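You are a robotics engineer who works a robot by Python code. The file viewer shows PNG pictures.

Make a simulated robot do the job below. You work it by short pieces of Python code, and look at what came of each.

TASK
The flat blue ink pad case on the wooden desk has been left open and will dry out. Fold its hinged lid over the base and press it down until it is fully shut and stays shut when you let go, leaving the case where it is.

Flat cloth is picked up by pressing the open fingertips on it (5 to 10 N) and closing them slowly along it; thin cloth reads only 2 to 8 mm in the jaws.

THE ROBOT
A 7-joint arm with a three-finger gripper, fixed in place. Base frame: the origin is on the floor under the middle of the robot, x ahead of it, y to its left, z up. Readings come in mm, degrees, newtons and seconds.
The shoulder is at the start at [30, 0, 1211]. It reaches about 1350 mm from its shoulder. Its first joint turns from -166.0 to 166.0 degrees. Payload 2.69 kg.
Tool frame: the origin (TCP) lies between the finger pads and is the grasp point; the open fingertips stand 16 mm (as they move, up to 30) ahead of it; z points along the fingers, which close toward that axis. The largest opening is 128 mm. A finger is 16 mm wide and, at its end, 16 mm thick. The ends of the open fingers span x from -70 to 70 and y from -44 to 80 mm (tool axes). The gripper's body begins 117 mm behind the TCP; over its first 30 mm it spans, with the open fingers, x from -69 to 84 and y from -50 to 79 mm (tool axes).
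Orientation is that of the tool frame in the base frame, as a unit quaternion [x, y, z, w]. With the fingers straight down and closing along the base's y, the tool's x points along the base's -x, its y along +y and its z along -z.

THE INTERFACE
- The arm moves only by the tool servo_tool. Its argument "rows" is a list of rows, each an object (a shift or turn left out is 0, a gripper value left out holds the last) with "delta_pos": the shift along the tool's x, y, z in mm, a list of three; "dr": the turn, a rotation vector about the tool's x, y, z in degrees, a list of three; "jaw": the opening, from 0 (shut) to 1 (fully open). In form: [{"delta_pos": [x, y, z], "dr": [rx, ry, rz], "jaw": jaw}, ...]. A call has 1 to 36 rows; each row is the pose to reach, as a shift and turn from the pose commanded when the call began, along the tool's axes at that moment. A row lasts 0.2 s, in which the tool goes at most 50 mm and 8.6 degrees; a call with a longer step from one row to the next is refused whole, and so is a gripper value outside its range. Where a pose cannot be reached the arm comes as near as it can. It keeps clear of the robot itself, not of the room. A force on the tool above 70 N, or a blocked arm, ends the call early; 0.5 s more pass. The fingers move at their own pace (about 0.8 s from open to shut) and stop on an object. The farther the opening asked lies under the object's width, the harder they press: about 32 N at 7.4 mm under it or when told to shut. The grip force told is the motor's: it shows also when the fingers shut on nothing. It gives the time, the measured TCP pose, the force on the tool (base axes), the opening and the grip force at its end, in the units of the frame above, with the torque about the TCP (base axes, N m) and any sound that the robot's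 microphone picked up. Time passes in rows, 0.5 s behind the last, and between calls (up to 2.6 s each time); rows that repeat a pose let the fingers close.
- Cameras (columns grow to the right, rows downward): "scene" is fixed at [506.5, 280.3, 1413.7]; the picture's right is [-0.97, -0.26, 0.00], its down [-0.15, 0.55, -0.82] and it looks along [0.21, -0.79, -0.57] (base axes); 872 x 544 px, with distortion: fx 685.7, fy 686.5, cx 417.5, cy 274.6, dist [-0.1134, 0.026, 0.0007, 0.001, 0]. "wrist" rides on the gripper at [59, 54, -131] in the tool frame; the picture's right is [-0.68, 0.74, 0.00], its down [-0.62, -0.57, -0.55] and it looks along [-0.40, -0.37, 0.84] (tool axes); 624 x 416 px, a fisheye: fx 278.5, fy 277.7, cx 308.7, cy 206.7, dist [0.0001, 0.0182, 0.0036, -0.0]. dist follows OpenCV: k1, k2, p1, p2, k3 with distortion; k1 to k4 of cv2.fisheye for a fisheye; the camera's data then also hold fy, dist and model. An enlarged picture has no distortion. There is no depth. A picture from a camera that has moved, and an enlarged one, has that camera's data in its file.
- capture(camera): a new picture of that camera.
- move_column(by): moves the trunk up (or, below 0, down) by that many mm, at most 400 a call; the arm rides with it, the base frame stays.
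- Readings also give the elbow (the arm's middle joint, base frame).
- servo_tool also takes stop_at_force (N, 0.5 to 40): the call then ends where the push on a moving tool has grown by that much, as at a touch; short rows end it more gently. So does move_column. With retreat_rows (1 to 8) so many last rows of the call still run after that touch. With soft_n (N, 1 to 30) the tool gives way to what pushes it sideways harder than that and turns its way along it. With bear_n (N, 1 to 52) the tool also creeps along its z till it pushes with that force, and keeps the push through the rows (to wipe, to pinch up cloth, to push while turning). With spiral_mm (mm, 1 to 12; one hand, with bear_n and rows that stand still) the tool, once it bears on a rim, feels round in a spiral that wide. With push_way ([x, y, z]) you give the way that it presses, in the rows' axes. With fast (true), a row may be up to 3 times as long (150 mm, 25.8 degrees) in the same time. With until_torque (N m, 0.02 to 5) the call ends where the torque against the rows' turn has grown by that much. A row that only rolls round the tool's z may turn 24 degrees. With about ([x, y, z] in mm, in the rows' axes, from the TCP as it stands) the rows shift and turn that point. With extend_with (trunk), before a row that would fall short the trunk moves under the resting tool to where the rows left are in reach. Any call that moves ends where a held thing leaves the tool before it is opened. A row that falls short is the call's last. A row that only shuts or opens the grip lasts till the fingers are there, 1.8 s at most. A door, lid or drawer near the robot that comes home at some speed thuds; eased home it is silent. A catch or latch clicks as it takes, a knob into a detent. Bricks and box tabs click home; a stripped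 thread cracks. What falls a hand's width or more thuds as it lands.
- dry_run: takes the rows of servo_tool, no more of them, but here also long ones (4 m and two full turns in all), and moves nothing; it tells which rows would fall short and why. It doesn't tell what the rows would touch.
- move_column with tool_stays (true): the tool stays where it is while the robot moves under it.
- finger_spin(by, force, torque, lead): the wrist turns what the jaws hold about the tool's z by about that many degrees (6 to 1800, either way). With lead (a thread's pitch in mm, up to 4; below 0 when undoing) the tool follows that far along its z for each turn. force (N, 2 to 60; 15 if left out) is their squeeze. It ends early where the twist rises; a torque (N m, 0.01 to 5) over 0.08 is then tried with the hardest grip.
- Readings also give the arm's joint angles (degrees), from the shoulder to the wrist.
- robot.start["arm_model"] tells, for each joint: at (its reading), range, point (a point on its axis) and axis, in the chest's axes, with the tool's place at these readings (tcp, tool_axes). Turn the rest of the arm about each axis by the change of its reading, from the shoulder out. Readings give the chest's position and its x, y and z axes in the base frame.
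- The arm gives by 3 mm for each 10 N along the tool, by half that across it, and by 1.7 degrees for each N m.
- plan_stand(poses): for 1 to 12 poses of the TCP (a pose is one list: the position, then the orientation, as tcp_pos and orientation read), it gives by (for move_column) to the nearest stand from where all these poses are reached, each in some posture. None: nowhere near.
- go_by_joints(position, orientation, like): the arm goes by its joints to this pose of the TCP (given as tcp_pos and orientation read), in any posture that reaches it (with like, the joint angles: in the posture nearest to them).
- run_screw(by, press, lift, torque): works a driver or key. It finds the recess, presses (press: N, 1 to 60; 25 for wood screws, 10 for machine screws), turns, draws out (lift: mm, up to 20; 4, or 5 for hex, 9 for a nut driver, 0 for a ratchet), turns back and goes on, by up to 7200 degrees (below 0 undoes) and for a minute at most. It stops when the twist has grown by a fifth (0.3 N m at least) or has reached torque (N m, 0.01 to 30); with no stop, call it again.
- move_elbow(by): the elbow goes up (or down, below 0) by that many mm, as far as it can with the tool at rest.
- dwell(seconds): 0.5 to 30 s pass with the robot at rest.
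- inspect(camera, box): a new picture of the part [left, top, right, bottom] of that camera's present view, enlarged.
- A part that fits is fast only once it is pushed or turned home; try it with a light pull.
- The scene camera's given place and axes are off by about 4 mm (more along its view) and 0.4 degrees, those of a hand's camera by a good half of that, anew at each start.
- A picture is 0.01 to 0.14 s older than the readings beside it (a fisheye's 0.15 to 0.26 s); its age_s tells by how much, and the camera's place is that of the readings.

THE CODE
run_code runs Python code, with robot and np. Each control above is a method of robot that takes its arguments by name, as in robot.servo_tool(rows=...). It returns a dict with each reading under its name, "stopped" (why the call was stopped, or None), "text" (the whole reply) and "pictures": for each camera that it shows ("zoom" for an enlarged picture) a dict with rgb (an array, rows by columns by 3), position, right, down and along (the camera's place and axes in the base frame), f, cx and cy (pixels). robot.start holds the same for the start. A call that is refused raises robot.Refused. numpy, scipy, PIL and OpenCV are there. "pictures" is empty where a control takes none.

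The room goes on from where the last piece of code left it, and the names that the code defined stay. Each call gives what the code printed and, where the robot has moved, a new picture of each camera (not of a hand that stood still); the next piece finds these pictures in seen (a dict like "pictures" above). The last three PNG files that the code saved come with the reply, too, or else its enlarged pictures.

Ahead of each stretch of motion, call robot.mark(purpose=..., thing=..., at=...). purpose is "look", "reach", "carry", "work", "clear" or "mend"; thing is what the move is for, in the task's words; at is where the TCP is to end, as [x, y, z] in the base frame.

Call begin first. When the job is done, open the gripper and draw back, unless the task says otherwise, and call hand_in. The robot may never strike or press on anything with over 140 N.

Request:
begin()

```text
The code runs in /workdir/runs/start0.
time_s: 0.0
tcp_pos: [371.0, -407.0, 972.1]
orientation: [0.0, 1.0, 0.0, 0.0]
contact_force: [0.2, 0.9, -0.1]
ft_torque: [0.02, 0.03, 0.01]
finger_gap: 128.0
grasp_force: 0.0
joint angles: [50.1, 0.5, 41.7, 105.6, 0.0, 32.2, -50.0]
elbow: [172.2, -166.5, 1658.9]
trunk travel left (down, up): [-158.0, 192.0]
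chest position: [-0.6, -0.3, 1211.0]
chest axes: [[1.0, -0.0001, -0.0001], [0.0001, 1.0, 0.0], [0.0001, 0.0, 1.0]]
at 0 s; pictures: scene, wrist
```

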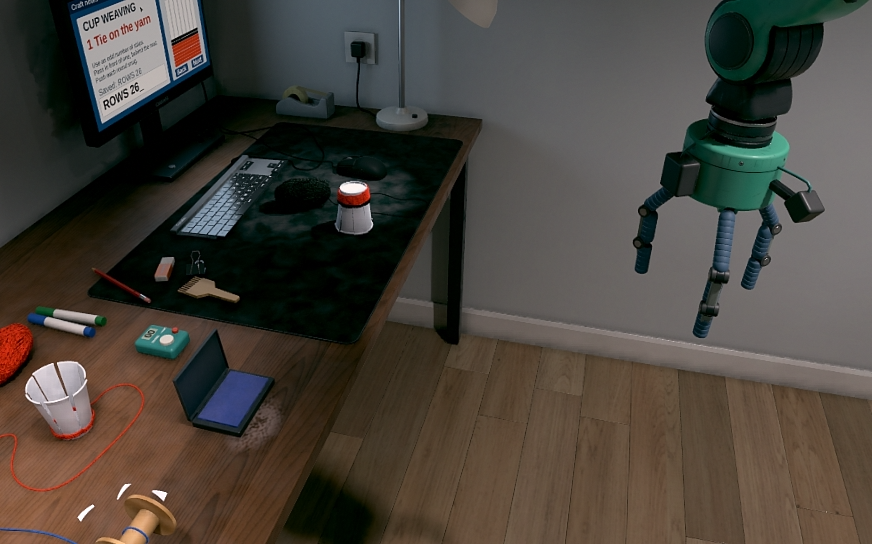

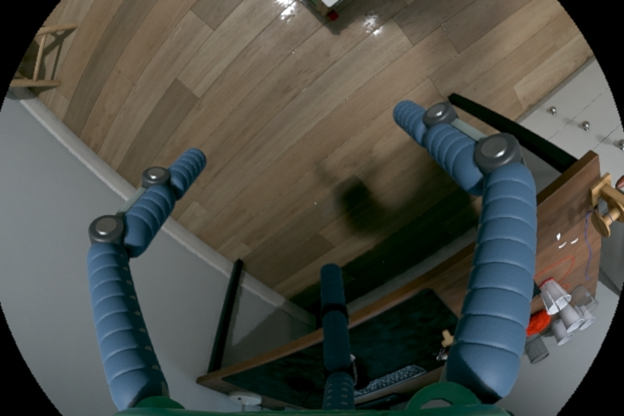

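```python
print(robot.start.keys())
for k,v in robot.start.items():
    if k!='pictures': print(k, v)
for c,p in robot.start['pictures'].items():
    print(c,{k:v for k,v in p.items() if k!='rgb'})
z=robot.inspect(camera='scene',box=[150,315,300,455])
print({k:v for k,v in z['pictures']['zoom'].items() if k!='rgb'}, z['pictures']['zoom']['rgb'].shape)
z1=z['pictures']['zoom']
```

```text
dict_keys(['stopped', 'text', 'time_s', 'tcp_pos', 'orientation', 'contact_force', 'ft_torque', 'finger_gap', 'grasp_force', 'joint angles', 'elbow', 'trunk travel left (down, up)', 'chest position', 'chest axes', 'pictures', 'arm_model'])
stopped None
text time_s: 0.0
tcp_pos: [371.0, -407.0, 972.1]
orientation: [0.0, 1.0, 0.0, 0.0]
contact_force: [0.2, 0.9, -0.1]
ft_torque: [0.02, 0.03, 0.01]
finger_gap: 128.0
grasp_force: 0.0
joint angles: [50.1, 0.5, 41.7, 105.6, 0.0, 32.2, -50.0]
elbow: [172.2, -166.5, 1658.9]
trunk travel left (down, up): [-158.0, 192.0]
chest position: [-0.6, -0.3, 1211.0]
chest axes: [[1.0, -0.0001, -0.0001], [0.0001, 1.0, 0.0], [0.0001, 0.0, 1.0]]
time_s 0.0
tcp_pos [371.0, -407.0, 972.1]
orientation [0.0, 1.0, 0.0, 0.0]
contact_force [0.2, 0.9, -0.1]
ft_torque [0.02, 0.03, 0.01]
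finger_gap 128.0
grasp_force 0.0
joint angles [50.1, 0.5, 41.7, 105.6, 0.0, 32.2, -50.0]
elbow [172.2, -166.5, 1658.9]
trunk travel left (down, up) [-158.0, 192.0]
chest position [-0.6, -0.3, 1211.0]
chest axes [[1.0, -0.0001, -0.0001], [0.0001, 1.0, 0.0], [0.0001, 0.0, 1.0]]
arm_model {'at': [50.05, 0.53, 41.71, 105.58, -0.01, 32.17, -50.03], 'range': [[-164.0, 164.0], [-84.0, 118.0], [-26.0, 95.0], [2.0, 147.0], [-164.0, 164.0], [-115.0, 115.0], [-172.0, 172.0]], 'point': [[29.9, 0.0, -177.7], [29.9, 0.1, 0.3], [31.6, -1.9, 275.9], [171.9, -169.5, 449.7], [252.0, -265.1, 335.8], [370.4, -406.4, 43.0], [370.4, -406.4, -27.0]], 'axis': [[0.0001, 0.0, -1.0], [0.7666, 0.6421, 0.0], [0.7666, 0.6421, 0.0], [0.7666, 0.6421, 0.0], [0.342, -0.4083, -0.8464], [0.7666, 0.6422, 0.0], [0.0, -0.0001, -1.0]], 'slides': [False, False, False, False, False, False, False], 'tcp': [370.4, -406.4, -237.0], 'tool_axes': [[-1.0, 0.0002, 0.0], [0.0002, 1.0, -0.0001], [0.0, -0.0001, -1.0]]}
scene {'position': array([ 506.5,  280.3, 1413.7]), 'right': array([-0.9656, -0.26  ,  0.    ]), 'down': array([-0.1478,  0.5488, -0.8228]), 'along': array([ 0.2139, -0.7945, -0.5683]), 'f': 685.7, 'cx': 417.5, 'cy': 274.6, 'fy': 686.5, 'dist': array([-0.1134,  0.026 ,  0.0007,  0.001 ,  0.    ]), 'model': 'radial', 'age_s': 0.037}
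wrist {'position': array([ 312. , -352. , 1103.2]), 'right': array([ 0.6786,  0.7345, -0.0008]), 'down': array([ 0.6147, -0.5674,  0.548 ]), 'along': array([ 0.4021, -0.3723, -0.8365]), 'f': 278.5, 'cx': 308.7, 'cy': 206.7, 'fy': 277.7, 'dist': array([ 0.0001,  0.0182,  0.0036, -0.    ]), 'model': 'fisheye', 'age_s': 0.233}
{'position': array([ 506.5,  280.3, 1413.7]), 'right': array([-0.9656, -0.26  ,  0.    ]), 'down': array([-0.1478,  0.5488, -0.8228]), 'along': array([ 0.2139, -0.7945, -0.5683]), 'f': 2590.4, 'cx': 1177.7, 'cy': -153.0, 'age_s': 0.037} (545, 872, 3)
at 0 s; pictures: 002_zoom.png
```

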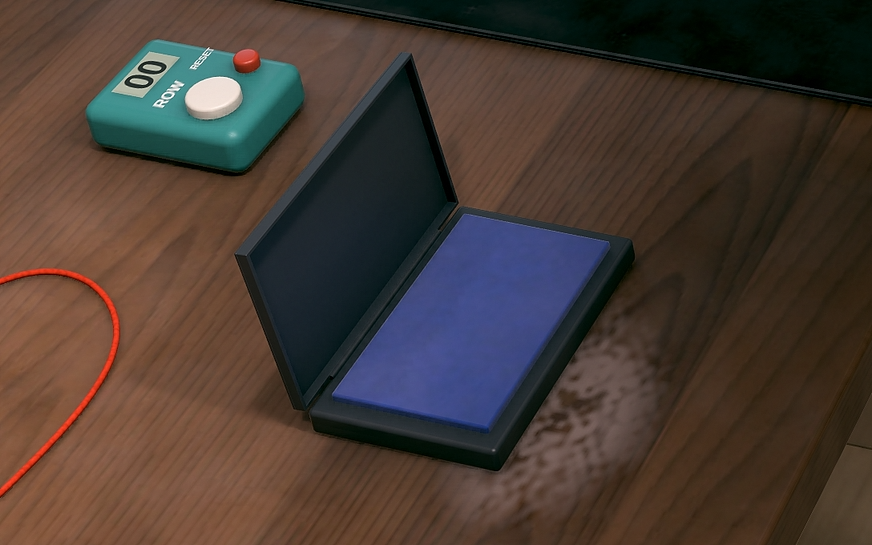

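```python
import cv2
from PIL import Image
def ray(p,u,v):
    if 'dist' in p and p.get('model')=='fisheye':
        K=np.array([[p['f'],0,p['cx']],[0,p['fy'],p['cy']],[0,0,1.]])
        x,y=cv2.fisheye.undistortPoints(np.array([[[u,v]]],float),K,np.array(p['dist'],float)).ravel()
    elif 'dist' in p:
        K=np.array([[p['f'],0,p['cx']],[0,p['fy'],p['cy']],[0,0,1.]])
        x,y=cv2.undistortPoints(np.array([[[u,v]]],float),K,np.array(p['dist'],float)).ravel()
    else:
        x=(u-p['cx'])/p['f']; y=(v-p['cy'])/p.get('fy',p['f'])
    d=x*np.array(p['right'])+y*np.array(p['down'])+np.array(p['along'])
    return np.array(p['position'],float), d/np.linalg.norm(d)
def onz(p,u,v,z):
    o,d=ray(p,u,v); return o+d*(z-o[2])/d[2]
def tri(*rs):
    A=np.zeros((3,3));b=np.zeros(3)
    for o,d in rs:
        M=np.eye(3)-np.outer(d,d);A+=M;b+=M@o
    x=np.linalg.solve(A,b)
    return x,[float(np.linalg.norm(np.cross(x-o,d))) for o,d in rs]
def proj(p,X):
    X=np.atleast_2d(np.array(X,float))-np.array(p['position'])
    c=np.stack([X@np.array(p['right']),X@np.array(p['down']),X@np.array(p['along'])],1)
    K=np.array([[p['f'],0,p['cx']],[0,p.get('fy',p['f']),p['cy']],[0,0,1.]])
    if p.get('model')=='fisheye':
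        return cv2.fisheye.projectPoints(c[None],np.zeros(3),np.zeros(3),K,np.array(p['dist'],float))[0].reshape(-1,2)
    return cv2.projectPoints(c,np.zeros(3),np.zeros(3),K,np.array(p.get('dist',np.zeros(5)),float))[0].reshape(-1,2)
wa=robot.inspect(camera='wrist',box=[380,250,500,370])['pictures']['zoom']
wb=robot.inspect(camera='wrist',box=[510,160,624,340])['pictures']['zoom']
sa=robot.inspect(camera='scene',box=[0,380,240,544])['pictures']['zoom']
```

```text
at 0 s; pictures: 003_zoom.png, 004_zoom.png, 005_zoom.png
```

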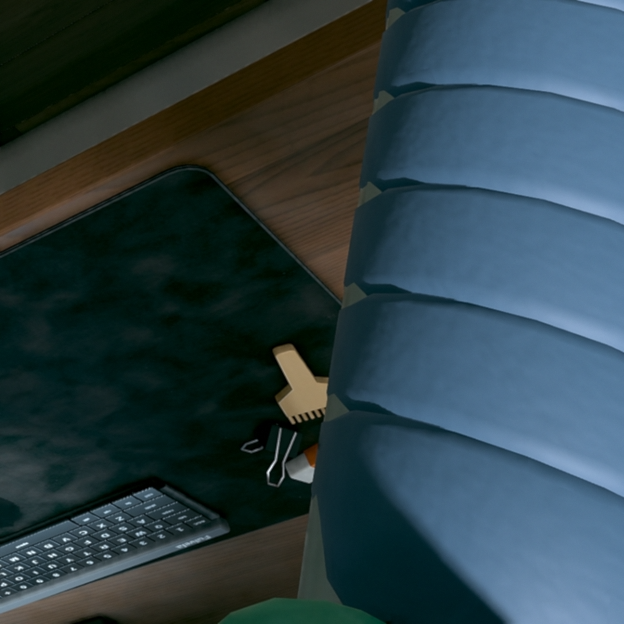

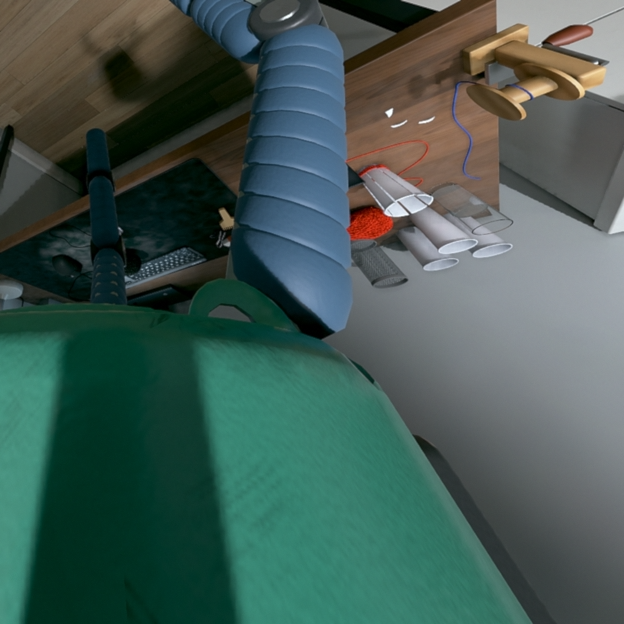

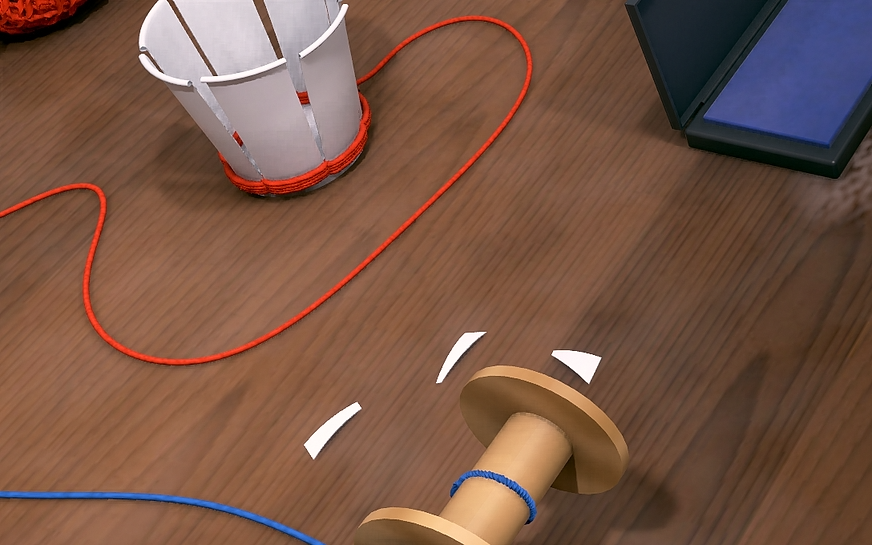

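```python
S=robot.start['pictures']['scene'];W=robot.start['pictures']['wrist']
print(tri(ray(sa,580,364),ray(wb,390,113)))
print(tri(ray(sa,458,352),ray(wb,399,125)))
print(tri(ray(sa,330,430),ray(wb,427,121)))
print(tri(ray(S,238,298),ray(wa,283,347)))
print(tri(ray(S,356,343),ray(wa,195,166)))
print(tri(ray(S,481.5,119),ray(W,197,380)))
for z in (730,740,750,760,770):
    print(z,[onz(z1,*uv,z).round(1) for uv in [(314,431),(499,471),(634,259)]])
```

```text
(array([ 942.66370226, -136.19302767,  739.75862948]), [4.919317892765482, 4.9193178927654575])
(array([ 991.70998402, -128.92732905,  739.41814502]), [4.809786940635899, 4.8097869406359814])
(array([1017.93392288,  -86.8481563 ,  737.90635951]), [4.975430617249897, 4.9754306172497325])
(array([1025.50884781, -510.92652014,  747.92294965]), [1.478067467991988, 1.4780674679921142])
(array([ 803.0133247 , -459.71567073,  748.10541666]), [5.219798550739909, 5.219798550739842])
(array([  782.41258654, -1374.09788545,   742.24805678]), [4.50840355496283, 4.508403554962969])
730 [array([ 962.3, -249.5,  730. ]), array([ 891.2, -249.7,  730. ]), array([ 890.9, -357.9,  730. ])]
740 [array([ 955.6, -241.7,  740. ]), array([ 885.6, -241.9,  740. ]), array([ 885.2, -348.6,  740. ])]
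750 [array([ 949., -234.,  750.]), array([ 879.9, -234.2,  750. ]), array([ 879.6, -339.2,  750. ])]
760 [array([ 942.3, -226.2,  760. ]), array([ 874.3, -226.4,  760. ]), array([ 874. , -329.9,  760. ])]
770 [array([ 935.6, -218.5,  770. ]), array([ 868.7, -218.7,  770. ]), array([ 868.4, -320.6,  770. ])]
at 0 s; pictures: none, as the robot has not moved
```

```python
def ony(p,u,v,y):
    o,d=ray(p,u,v); return o+d*(y-o[1])/d[1]
yN=onz(z1,314,431,742)[1]; yF=onz(z1,634,259,742)[1]
print(yN,yF)
for n,uv in dict(base_bl=(314,431),base_tl=(310,411),base_br=(499,471),base_tr=(497,452),lid_top_out=(236,255),lid_top_in=(247,256),lid_bot_out=(294,408),lid_bot_in=(305,410)).items():
    print(n,ony(z1,*uv,yN).round(1))
for n,uv in dict(base_br=(634,259),base_tr=(632,239),lid_top_out=(402,53),lid_top_in=(411,54),lid_bot_in=(458,204)).items():
    print(n,ony(z1,*uv,yF).round(1))
print('counter',[onz(z1,*uv,742).round() for uv in [(95,145),(243,175),(303,108)]])
print('cup',onz(S,72,430,742), ony(S,58,380,onz(S,72,430,742)[1]))
za=robot.inspect(camera='scene',box=[165,370,255,440])['pictures']['zoom']
zb=robot.inspect(camera='scene',box=[190,325,280,395])['pictures']['zoom']
zc=robot.inspect(camera='scene',box=[600,120,850,350])['pictures']['zoom']
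```

```text
-240.16979553092318 -346.7047357490671
base_bl [ 954.3 -240.2  742. ]
base_tl [ 953.7 -240.2  752. ]
base_br [ 884.3 -240.2  742.3]
base_tr [ 883.5 -240.2  751.8]
lid_top_out [ 966.  -240.2  821.7]
lid_top_in [ 961.8 -240.2  822.3]
lid_bot_out [ 959.9 -240.2  751.8]
lid_bot_in [ 955.6 -240.2  752. ]
base_br [ 884.1 -346.7  742. ]
base_tr [ 883.6 -346.7  752.2]
lid_top_out [ 964.2 -346.7  823.3]
lid_top_in [ 960.6 -346.7  823.6]
lid_bot_in [ 954.3 -346.7  752.7]
counter [array([1115., -351.,  742.]), array([1049., -350.,  742.]), array([1048., -392.,  742.])]
cup [1109.97425997 -187.44097398  742.        ] [1097.3788059  -187.44097398  836.16729163]
at 0 s; pictures: 006_zoom.png, 007_zoom.png, 008_zoom.png
```

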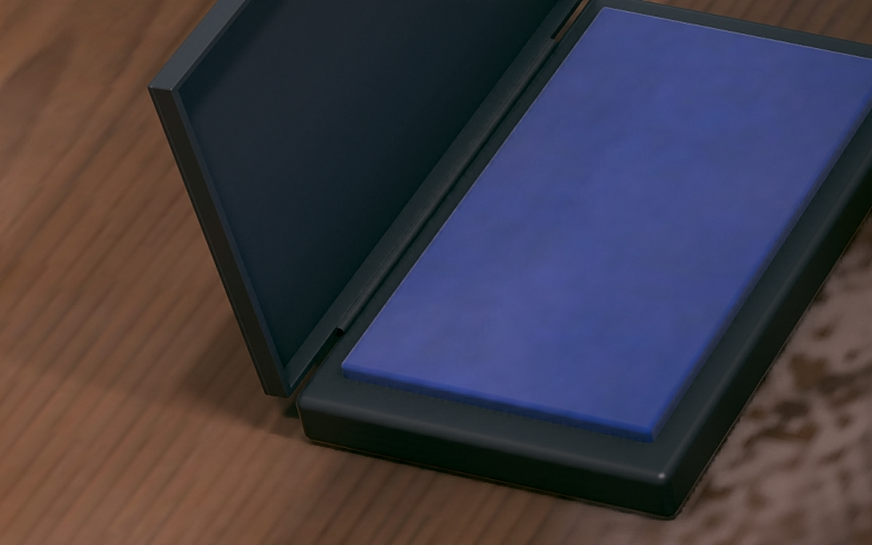

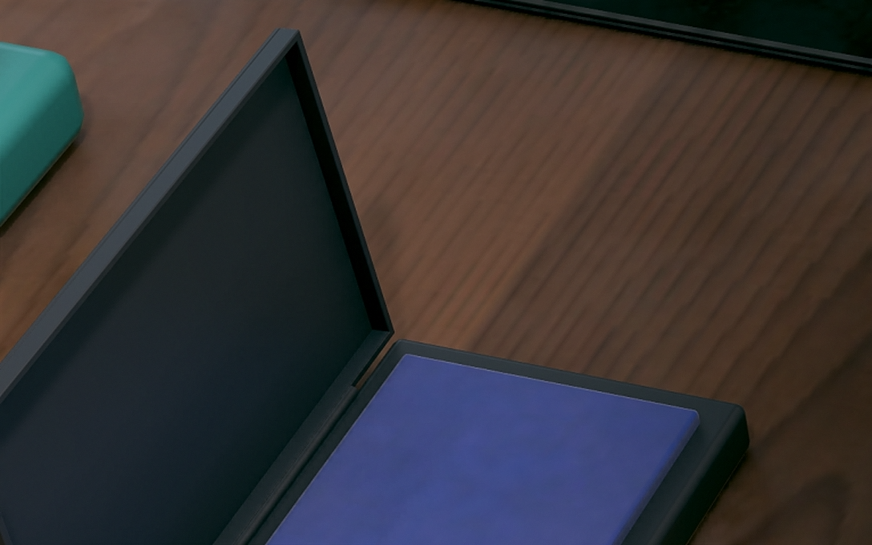

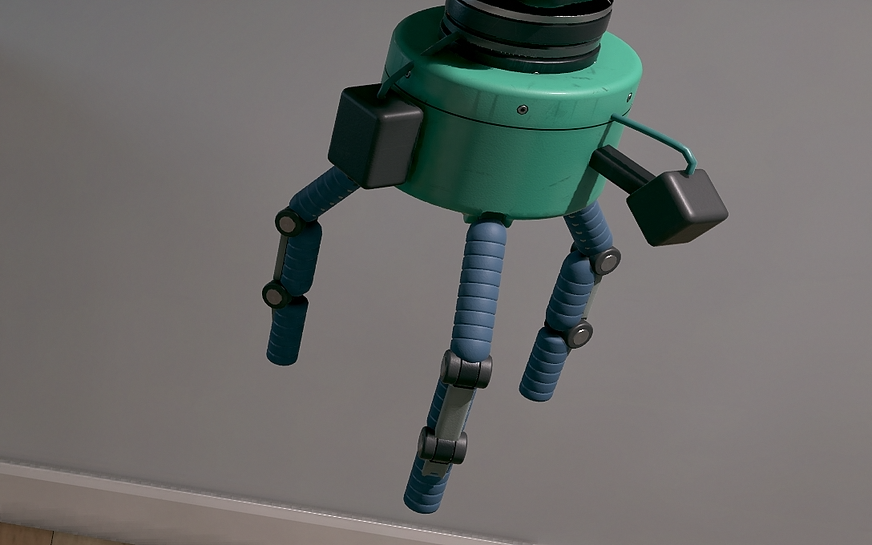

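```python
from scipy.spatial.transform import Rotation as R
cmdP=np.array(robot.start['tcp_pos'],float); cmdR=R.from_quat(robot.start['orientation'])
def mkrows(Ps,Rs=None,jaws=None):
    rows=[]
    for i,P in enumerate(Ps):
        r={'delta_pos':[float(a) for a in cmdR.inv().apply(np.array(P)-cmdP)]}
        if Rs is not None: r['dr']=[float(a) for a in (cmdR.inv()*Rs[i]).as_rotvec(degrees=True)]
        if jaws is not None: r['jaw']=float(jaws[i])
        rows.append(r)
    return rows
Rw=R.from_euler('z',30,degrees=True)*cmdR
P0=cmdP.copy(); P3=np.array([995,-293,890.]); P1=P0+np.array([220,45,0]); P2=P3+np.array([-90,-10,75])
n=22
tt=np.linspace(0,1,400)[:,None]
B=(1-tt)**3*P0+3*(1-tt)**2*tt*P1+3*(1-tt)*tt**2*P2+tt**3*P3
L=np.r_[0,np.cumsum(np.linalg.norm(np.diff(B,axis=0),axis=1))]
ss=[0.5-0.5*np.cos(np.pi*(i+1)/n) for i in range(n)]
Ps=[np.array([np.interp(s*L[-1],L,B[:,k]) for k in range(3)]) for s in ss]
Rs=[R.from_euler('z',30*s,degrees=True)*cmdR for s in ss]
jaws=[max(0,1-1.3*s) for s in ss]
rows=mkrows(Ps,Rs,jaws)
print(max(np.linalg.norm(np.diff(Ps,axis=0),axis=1)))
d=robot.dry_run(rows=rows+mkrows([[995,-293,830],[940,-293,830],[897,-293,778]],[Rw]*3));print(d['text'])
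```

```text
46.013997856904865
every row is in reach
at 0 s; pictures: scene, wrist
```

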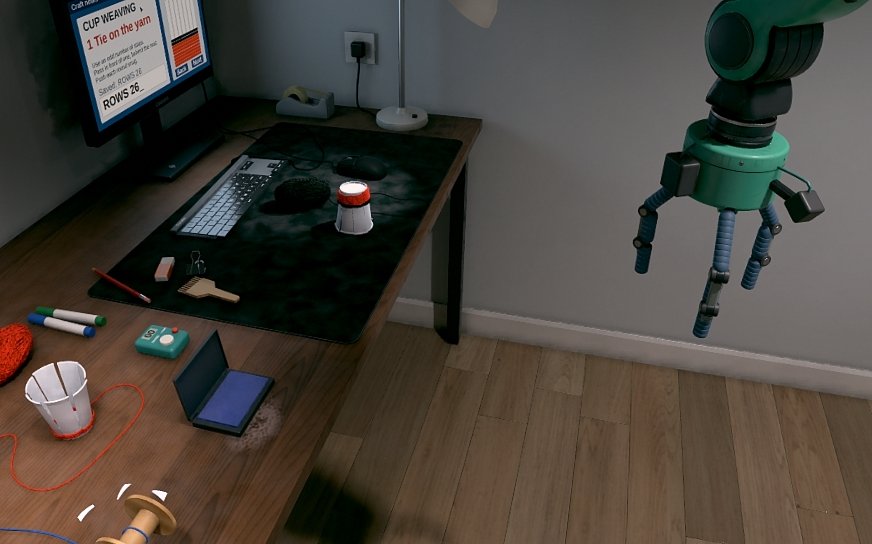

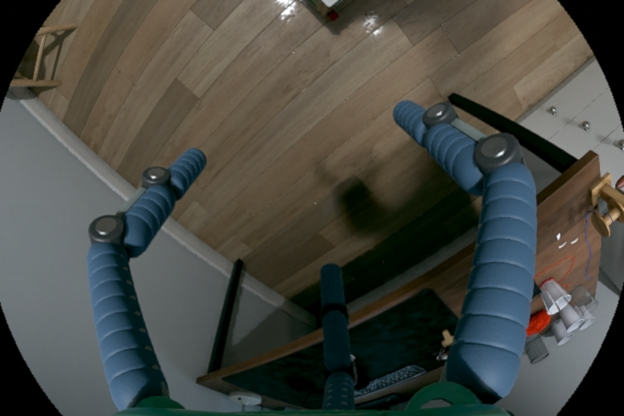

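```python
robot.mark(purpose='reach',thing='hinged lid of the ink pad case',at=[float(a) for a in P3])
r=robot.servo_tool(rows=rows); print(r['text'])
cmdP=P3.copy(); cmdR=Rw
```

```text
time_s: 4.8
tcp_pos: [995.1, -292.4, 890.9]
orientation: [-0.258, 0.966, 0.001, 0.001]
contact_force: [0.9, -0.5, -0.5]
ft_torque: [-0.02, -0.04, -0.02]
finger_gap: 2.3
grasp_force: 31.8
joint angles: [16.9, 64.2, 13.8, 36.7, 0.2, 65.2, -46.9]
elbow: [532.7, -155.2, 1342.6]
joints allow a turn about the tool's z of: [220.0, -120.0]
trunk travel left (down, up): [-158.0, 192.0]
chest position: [-0.4, -0.2, 1211.0]
chest axes: [[1.0, -0.0001, -0.0003], [0.0001, 1.0, 0.0], [0.0003, 0.0, 1.0]]
at 5 s; pictures: scene, wrist
```

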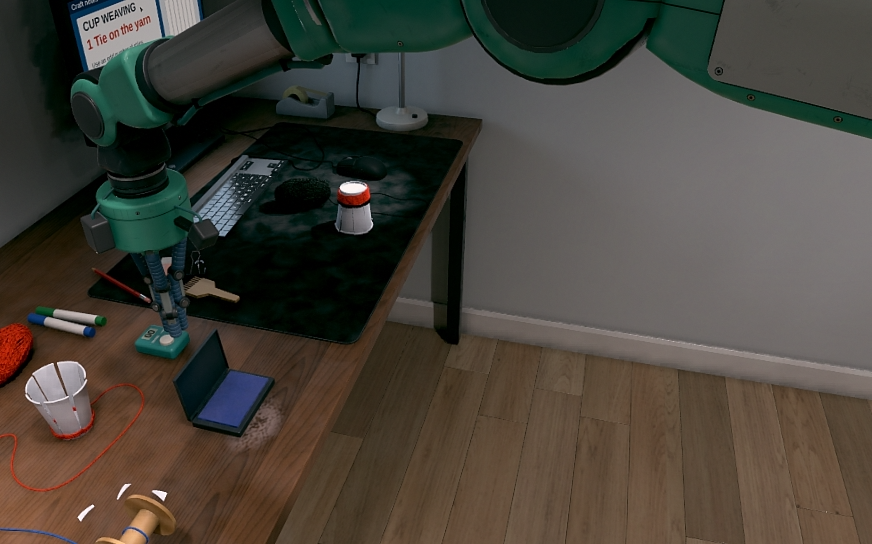

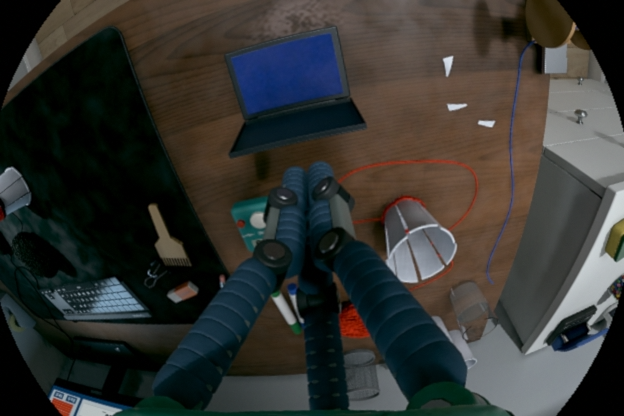

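```python
w2=robot.inspect(camera='wrist',box=[215,15,380,180])['pictures']['zoom']
s2=robot.inspect(camera='scene',box=[130,280,280,380])['pictures']['zoom']
print({k:v for k,v in w2.items() if k!='rgb'})
c=robot.capture(camera='wrist'); print(c['text']); W2=c['pictures']['wrist']
```

```text
{'position': array([ 915.4, -275.7, 1020.7]), 'right': array([0.2192, 0.9756, 0.0034]), 'down': array([ 0.815 , -0.185 ,  0.5491]), 'along': array([ 0.5364, -0.1176, -0.8358]), 'f': 818.0, 'cx': 355.1, 'cy': 702.6, 'age_s': 0.227}
taken
at 5 s; pictures: 013_zoom.png, 014_zoom.png
```

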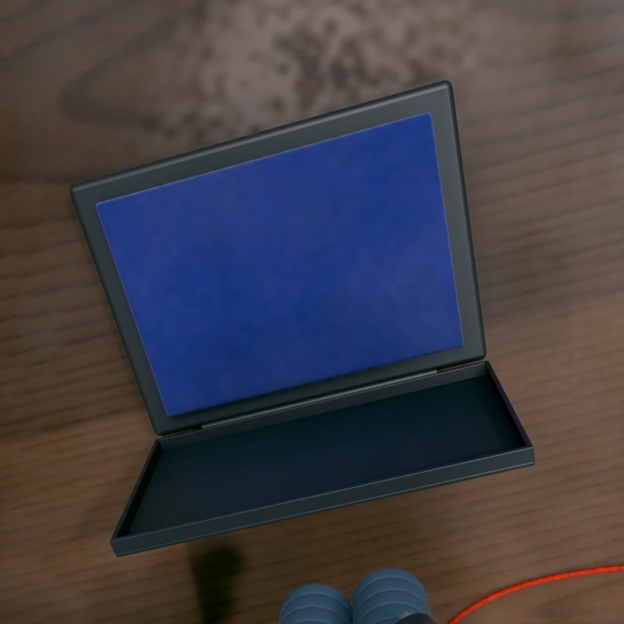

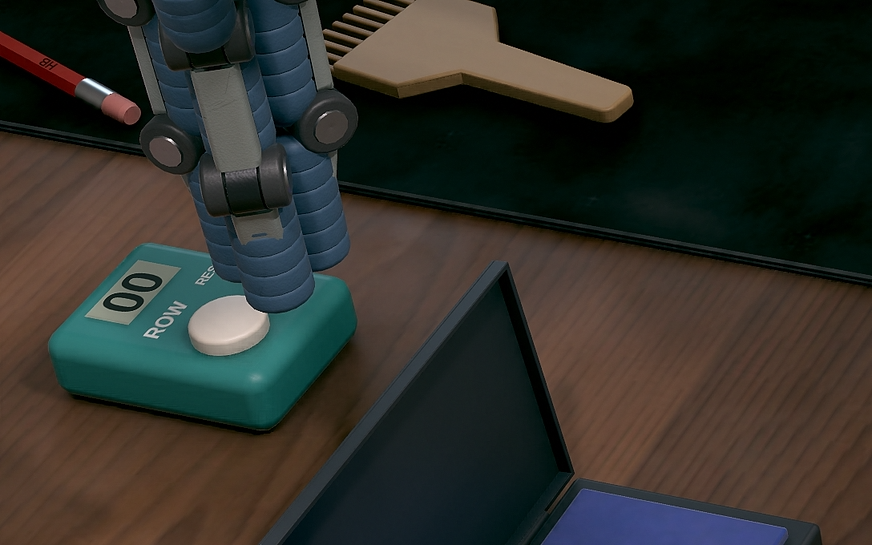

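```python
pairs=dict(pad_nf=((489,425),(431,113)),pad_ff=((609,241),(96,204)),pad_nh=((333,393),(462,346)),pad_fh=((465,213),(168,416)),
 lid_n_out=((236,255),(535,464)),lid_n_in=((247,256),(533,447)),lid_f_out=((402,53),(117,557)),lid_f_in=((411,54),(111,540)),
 hinge_n=((305,410),(487,361)),hinge_f=((458,204),(158,439)),base_nf=((497,452),(451,81)),base_ff=((632,239),(70,186)))
for k,(a,b) in pairs.items():
    x,e=tri(ray(z1,*a),ray(w2,*b)); print(k,x.round(1),round(e[0],1))
# fingertips
T=np.array(r['tcp_pos'])
for dz in (10,16,20,25,30):
    print(dz,[proj(s2,T+np.array([9.3*np.cos(a),9.3*np.sin(a),-dz])).round()[0] for a in np.radians([120,240,0])],
      [proj(w2,T+np.array([9.3*np.cos(a),9.3*np.sin(a),-dz])).round()[0] for a in np.radians([120,240])])
print(tri(ray(s2,313,283),ray(w2,388,569)),tri(ray(s2,350,245),ray(w2,313,584)))
```

```text
pad_nf [ 903.1 -255.2  741.5] 6.4
pad_ff [ 904.5 -355.8  734.8] 4.9
pad_nh [ 963.7 -255.5  742.2] 6.7
pad_fh [ 966.  -355.7  735.4] 6.1
lid_n_out [ 980.6 -247.2  813.3] 7.2
lid_n_in [ 976.4 -247.3  813.6] 7.0
lid_f_out [ 985.7 -364.8  803.4] 6.7
lid_f_in [ 980.8 -364.   804.4] 6.2
hinge_n [ 970.5 -247.9  740. ] 6.5
hinge_f [ 973.2 -362.6  732.3] 6.2
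base_nf [ 897.2 -248.2  737.1] 6.4
base_ff [ 898.5 -362.6  730.9] 4.8
10 [array([219., 215.]), array([257., 174.]), array([186., 185.])] [array([394., 630.]), array([313., 646.])]
16 [array([224., 235.]), array([262., 194.]), array([191., 205.])] [array([393., 616.]), array([314., 632.])]
20 [array([228., 248.]), array([265., 207.]), array([195., 218.])] [array([392., 607.]), array([315., 622.])]
25 [array([232., 265.]), array([270., 224.]), array([199., 234.])] [array([391., 596.]), array([316., 611.])]
30 [array([237., 281.]), array([274., 240.]), array([204., 251.])] [array([390., 586.]), array([317., 601.])]
(array([ 978.5416807 , -286.140659  ,  863.31685739]), [6.781165397249237, 6.781165397249489]) (array([ 979.08195495, -302.50050014,  861.6058569 ]), [6.960531350408137, 6.960531350408376])
at 5 s; pictures: none, as the robot has not moved
```

```python
w3=robot.inspect(camera='wrist',box=[425,45,515,140])['pictures']['zoom']
w4=robot.inspect(camera='wrist',box=[130,195,230,310])['pictures']['zoom']
s4=robot.inspect(camera='scene',box=[140,215,260,315])['pictures']['zoom']
print(r['tcp_pos'], W2['position'], r['pictures']['wrist']['position'] if r['pictures'] else None)
```

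```text
[995.1, -292.4, 890.9] [ 915.4 -275.7 1020.7] None
at 5 s; pictures: 016_zoom.png, 017_zoom.png, 018_zoom.png
```

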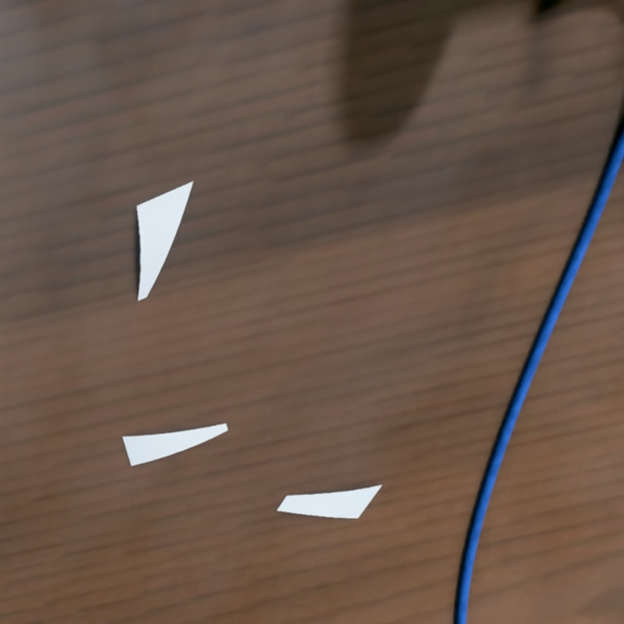

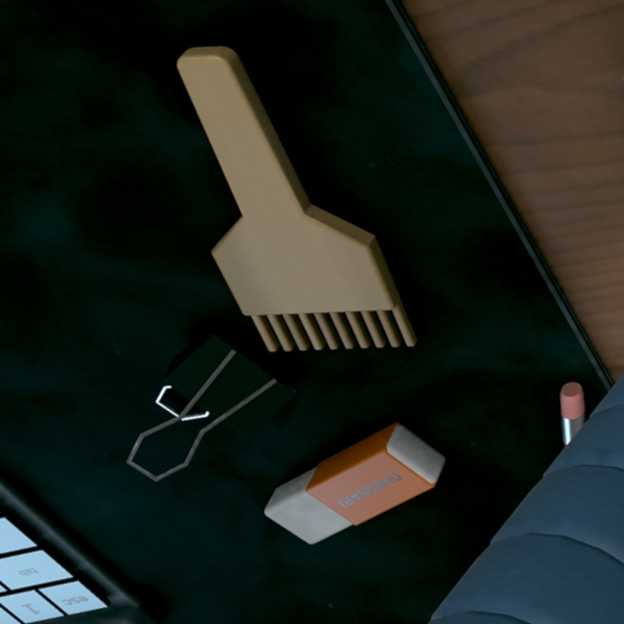

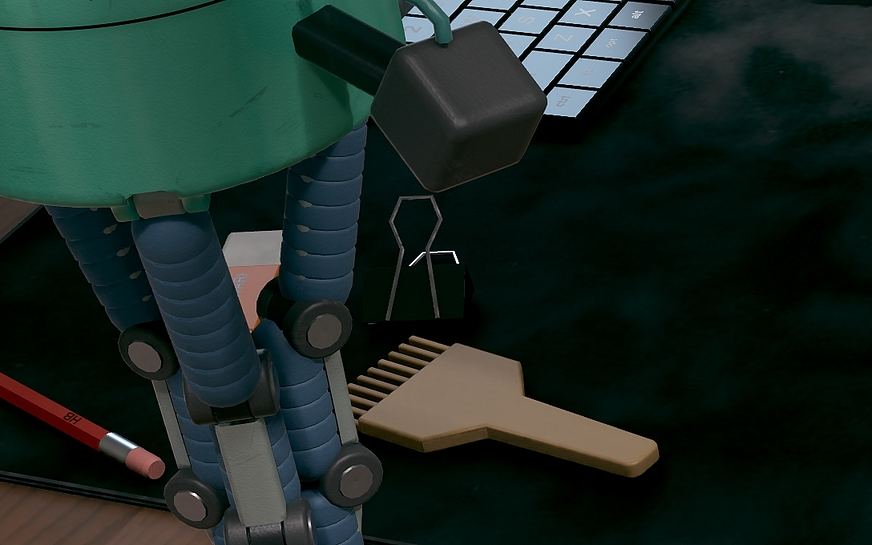

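```python
from scipy.optimize import least_squares
R0=R.from_quat(robot.start['orientation']); R1=R.from_quat(r['orientation'])
def adj(p,d,Rt=None):
    q=dict(p); t=d[:3]; w=np.radians(d[3:6])
    if Rt is not None: t=Rt.apply(t); w=Rt.apply(w)
    Q=R.from_rotvec(w); q['position']=np.array(p['position'])+t
    for k in('right','down','along'): q[k]=Q.apply(np.array(p[k],float))
    return q
obs={k:[(z1,None,a),(w2,R1,b)] for k,(a,b) in pairs.items()}
obs['s1']=[(sa,None,(589,383)),(w3,R1,(193,181))]
obs['s1b']=[(sa,None,(601,357)),(w3,R1,(137,206))]
obs['s2']=[(sa,None,(486,332)),(w3,R1,(122,437))]
obs['s3']=[(sa,None,(313,459)),(w3,R1,(382,485))]
obs['s1c']=[(sa,None,(580,364)),(w3,R1,(158,230)),(wb,R0,(390,113))]
obs['s2c']=[(sa,None,(458,352)),(w3,R1,(166,443)),(wb,R0,(399,125))]
obs['s3c']=[(sa,None,(330,430)),(w3,R1,(335,503)),(wb,R0,(427,121))]
obs['comb_neck']=[(s4,None,(524,396)),(w4,R1,(241,215)),(wa,R0,(292,389))]
obs['comb_neck2']=[(s4,None,(487,427)),(w4,R1,(303,213))]
obs['clip']=[(s4,None,(417,197)),(w4,R1,(142,470)),(wa,R0,(273,485))]
obs['matc']=[(S,None,(356,343)),(W2,R1,(116,27)),(wa,R0,(195,166))]
obs['deskc']=[(S,None,(481.5,119)),(W,R0,(197,380))]
keys=list(obs)
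X0=np.array([tri(*[ray(p,*uv) for p,_,uv in obs[k]])[0] for k in keys])
T0=np.array(robot.start['tcp_pos'])
def res(x):
    ds,dw,dz,rad=x[:6],x[6:12],x[12],x[13]; X=x[14:].reshape(-1,3); o=[]
    o+=list(ds[:3]/4)+list(ds[3:]/0.4)+list(dw[:3]/2.4)+list(dw[3:]/0.25)+[(dz-28)/4,(rad-9.5)/1]
    for k,P in zip(keys,X):
        for p,Rt,uv in obs[k]:
            q=adj(p,ds) if Rt is None else adj(p,dw,Rt)
            o+=list((proj(q,P)[0]-uv)/(2.0 if p['f']>1000 else 1.5))
    for a,uv in zip((-30,90,210),((282,357),(421,503),(536,393))):
        a=np.radians(a); o+=list((proj(adj(zc,ds),T0+[72*np.cos(a),72*np.sin(a),-16])[0]-uv)/3)
    for a,uv,uw in zip((120,240),((280,296),(318,254)),((390,602),(315,617))):
        a=np.radians(a); P=T+[rad*np.cos(a),rad*np.sin(a),-dz]
        o+=list((proj(adj(s2,ds),P)[0]-uv)/4)
        o+=list((proj(adj(w2,dw,R1),P)[0]-uw)/5)
    I=lambda k:X[keys.index(k)]
    for a,b in(('pad_nf','pad_ff'),('pad_nh','pad_fh'),('pad_nf','pad_nh'),('lid_n_in','lid_f_in')): o.append((I(a)[2]-I(b)[2])/0.5)
    return np.array(o)
sol=least_squares(res,np.r_[np.zeros(12),28,9.5,X0.ravel()],loss='soft_l1')
x=sol.x; ds,dw=x[:6],x[6:12]
print(x[:14].round(2),np.sqrt(np.mean(sol.fun**2)),np.abs(sol.fun).max())
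for k,P in zip(keys,x[14:].reshape(-1,3)): print(k,P.round(1))
```

```text
[ 6.960e+00  2.000e-02  4.800e-01 -1.500e-01 -2.600e-01  1.900e-01
  3.180e+00  2.340e+00 -8.700e-01 -1.000e-02 -1.300e-01  4.000e-02
  2.798e+01  9.510e+00] 0.4084426052220336 2.1238194249123126
pad_nf [ 905.2 -251.9  753.2]
pad_ff [ 905.1 -346.8  753.2]
pad_nh [ 964.3 -252.3  753.1]
pad_fh [ 964.2 -346.9  753.1]
lid_n_out [ 981.9 -244.6  820.6]
lid_n_in [ 977.5 -244.7  821.1]
lid_f_out [ 982.4 -354.7  819.8]
lid_f_in [ 977.3 -353.9  821.1]
hinge_n [ 971.1 -245.   750. ]
hinge_f [ 971.1 -353.5  750. ]
base_nf [ 899.4 -245.2  749.3]
base_ff [ 899.3 -353.1  749.8]
s1 [ 943.2 -127.4  739.8]
s1b [ 945.4 -139.2  739.7]
s2 [ 996.1 -138.1  739.3]
s3 [1023.2  -71.3  739.7]
s1c [ 951.3 -134.1  739.9]
s2c [1000.3 -126.9  739.5]
s3c [1024.8  -83.1  740.6]
comb_neck [1093.9 -533.4  746. ]
comb_neck2 [1097.9 -516.7  744.8]
clip [1162.  -593.9  771.8]
matc [ 821.3 -464.6  740.6]
deskc [  807.8 -1435.1   726.3]
at 5 s; pictures: none, as the robot has not moved
```

```python
HX,HZ,YC=971.,750.,-299.3
def tcp_at(th,rr):
    a=np.radians(th)
    return np.array([HX-rr*np.cos(a)+4.7*np.sin(a)+12.5,YC,HZ+rr*np.sin(a)+4.7*np.cos(a)+28])
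Ps=[[998,-294.5,886],[1003,-297,875],[1006,-299,861],[1006,YC,849],[1004,YC,841],[1000,YC,838]]
robot.mark(purpose='reach',thing='hinged lid of the ink pad case',at=Ps[-1])
r=robot.servo_tool(rows=mkrows(Ps)); print(r['text']); cmdP=np.array(Ps[-1],float)
if r['stopped'] is None and np.linalg.norm(r['contact_force'])<4:
    ths=np.linspace(97,55,11); rs=np.linspace(60,55,11)
    Ps=[tcp_at(a,b) for a,b in zip(ths,rs)]
    robot.mark(purpose='work',thing='hinged lid of the ink pad case',at=[float(a) for a in Ps[-1]])
    r=robot.servo_tool(rows=mkrows(Ps),stop_at_force=8); print(r['text']); cmdP=np.array(Ps[-1],float); print(cmdP)
    z2=robot.inspect(camera='scene',box=[150,315,300,455])['pictures']['zoom']
```

```text
time_s: 6.5
tcp_pos: [999.2, -299.9, 839.5]
orientation: [-0.258, 0.966, 0.0, 0.002]
contact_force: [-0.2, 0.0, 0.0]
ft_torque: [-0.05, -0.01, 0.01]
finger_gap: 2.3
grasp_force: 31.1
joint angles: [17.2, 69.3, 13.0, 33.6, 0.2, 64.1, -47.2]
elbow: [541.9, -159.9, 1302.5]
joints allow a turn about the tool's z of: [220.0, -120.0]
trunk travel left (down, up): [-158.0, 192.0]
chest position: [-0.4, -0.3, 1211.0]
chest axes: [[1.0, -0.0001, -0.0002], [0.0001, 1.0, 0.0], [0.0002, 0.0, 1.0]]
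time_s: 9.2
tcp_pos: [954.4, -299.2, 825.4]
orientation: [-0.258, 0.966, 0.001, 0.001]
contact_force: [-0.8, 0.7, 0.1]
ft_torque: [-0.04, -0.02, 0.05]
finger_gap: 2.3
grasp_force: 31.7
joint angles: [18.0, 61.0, 19.2, 42.8, 0.2, 56.9, -48.0]
elbow: [525.0, -160.8, 1345.2]
joints allow a turn about the tool's z of: [220.0, -120.0]
trunk travel left (down, up): [-158.0, 192.0]
chest position: [-0.5, -0.3, 1211.0]
chest axes: [[1.0, -0.0001, -0.0002], [0.0001, 1.0, 0.0], [0.0002, 0.0, 1.0]]
[ 955.80331061 -299.3         825.74917169]
at 9 s; pictures: scene, wrist, 021_zoom.png
```

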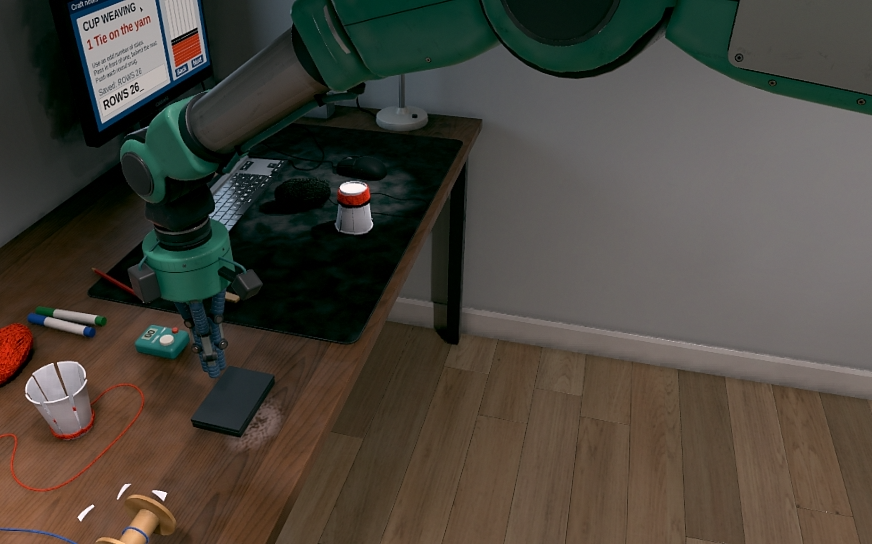

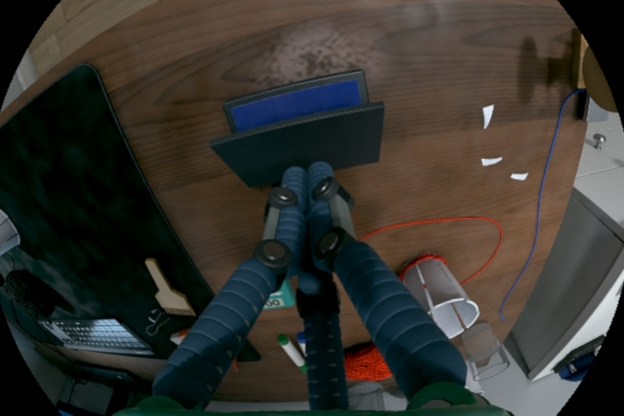

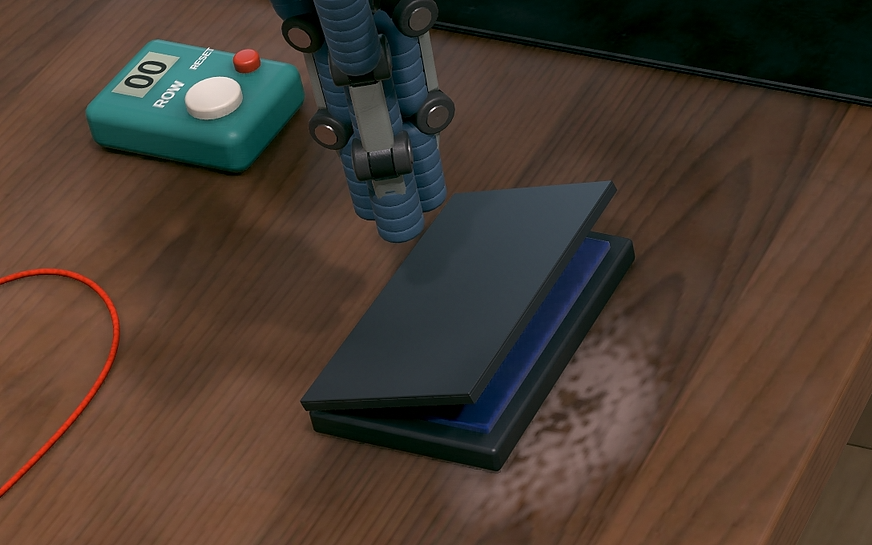

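```python
za2=robot.inspect(camera='scene',box=[185,365,285,442])['pictures']['zoom']
w5=robot.inspect(camera='wrist',box=[205,45,390,205])['pictures']['zoom']
```

```text
at 9 s; pictures: 023_zoom.png, 024_zoom.png
```

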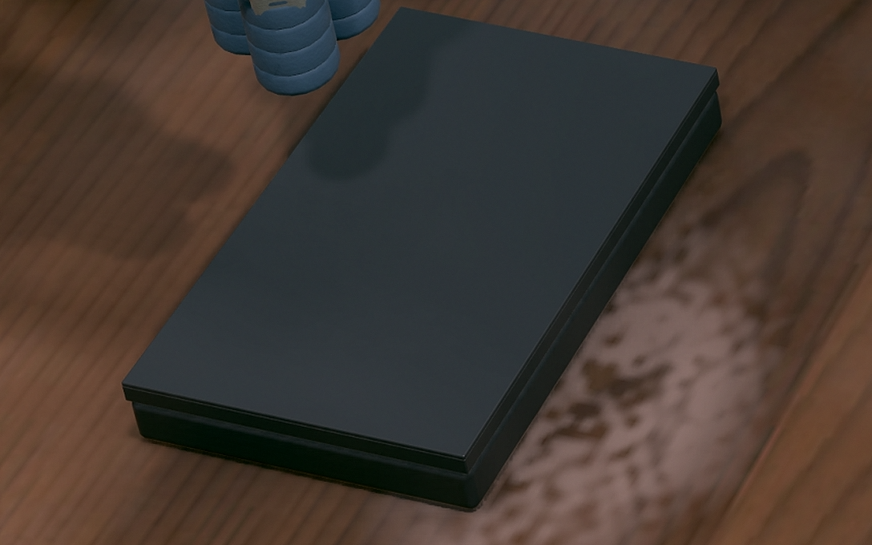

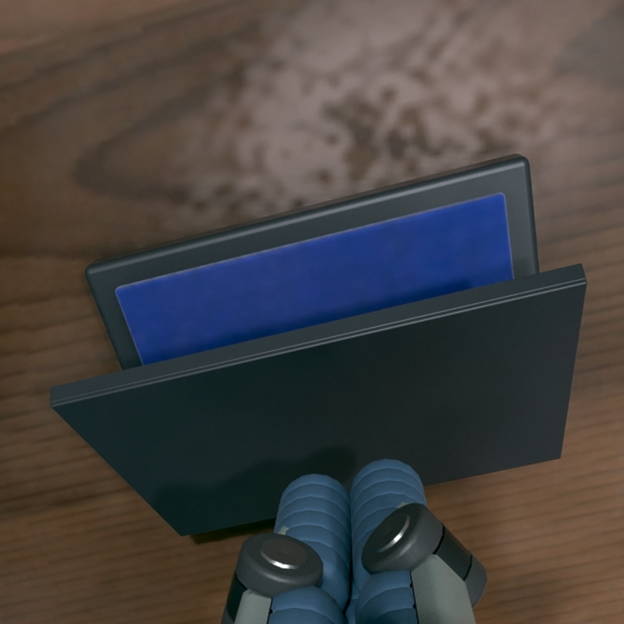

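```python
q=adj(za2,ds)
print([ony(q,*uv,-244.8).round(1) for uv in [(122,383),(464,459)]])
Ps=[[946,YC,820],[935,YC,813],[925,YC,805],[919,YC,797],[917,YC,791]]+[[917,YC,z] for z in np.arange(788,771,-1.5)]
robot.mark(purpose='work',thing='hinged lid of the ink pad case',at=[917,YC,783])
r=robot.servo_tool(rows=mkrows(Ps),stop_at_force=16); print(r['text'])
za3=robot.inspect(camera='scene',box=[185,365,285,442])['pictures']['zoom']
```

```text
[array([ 970.7, -244.8,  754.5]), array([ 899.2, -244.8,  753.9])]
time_s: 14.5
tcp_pos: [916.9, -298.5, 782.3]
orientation: [-0.258, 0.966, 0.0, 0.001]
contact_force: [0.5, -0.3, 0.8]
ft_torque: [-0.02, 0.04, 0.0]
finger_gap: 2.3
grasp_force: 29.3
joint angles: [18.7, 58.3, 23.3, 47.6, 0.1, 50.6, -48.7]
elbow: [517.4, -161.2, 1351.4]
joints allow a turn about the tool's z of: [220.0, -120.0]
trunk travel left (down, up): [-158.0, 192.0]
chest position: [-0.5, -0.3, 1210.9]
chest axes: [[1.0, -0.0001, -0.0002], [0.0001, 1.0, 0.0001], [0.0002, -0.0001, 1.0]]
stopped in row 17: the force on the tool changed by as much as was asked; the commanded pose now lies on the row's line, as far along as the tool got
at 15 s; pictures: scene, wrist, 026_zoom.png
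```

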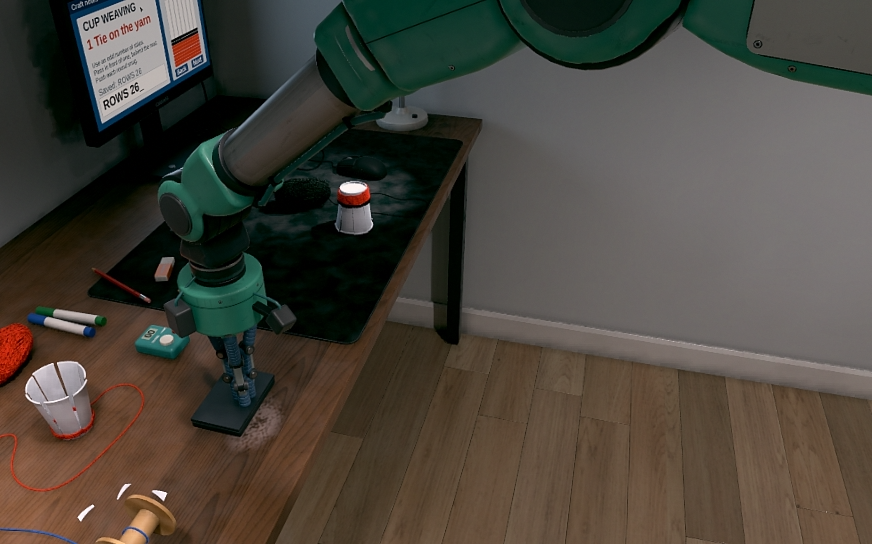

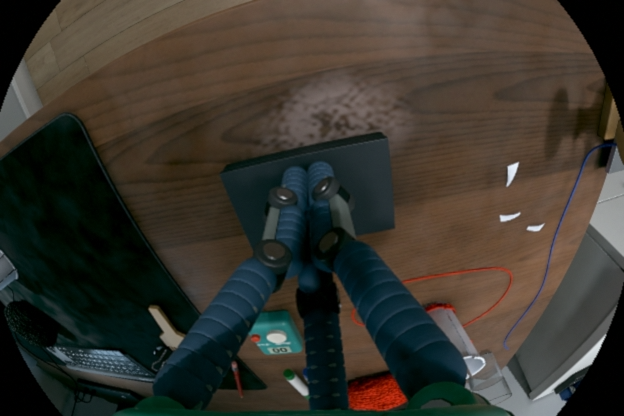

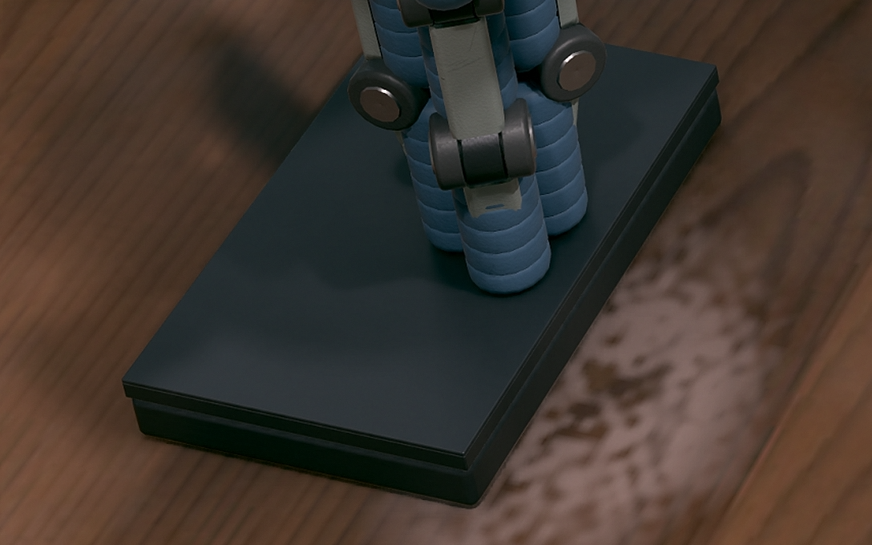

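```python
print(r.keys())
e1=robot.inspect(camera='scene',box=[186,405,250,445])['pictures']['zoom']
e2=robot.inspect(camera='scene',box=[235,365,290,410])['pictures']['zoom']
e3=robot.inspect(camera='wrist',box=[205,100,410,260])['pictures']['zoom']
for n_,e in (('e1',e1),('e2',e2),('e3',e3)):
    im=np.clip((e['rgb']/255.)**0.6*1.6,0,1)
    Image.fromarray((im*255).astype(np.uint8)).save(n_+'.png')
```

```text
dict_keys(['stopped', 'text', 'time_s', 'tcp_pos', 'orientation', 'contact_force', 'ft_torque', 'finger_gap', 'grasp_force', 'joint angles', 'elbow', "joints allow a turn about the tool's z of", 'trunk travel left (down, up)', 'chest position', 'chest axes', 'stopped in row 17', 'pictures'])
at 15 s; pictures: e1.png, e2.png, e3.png
```

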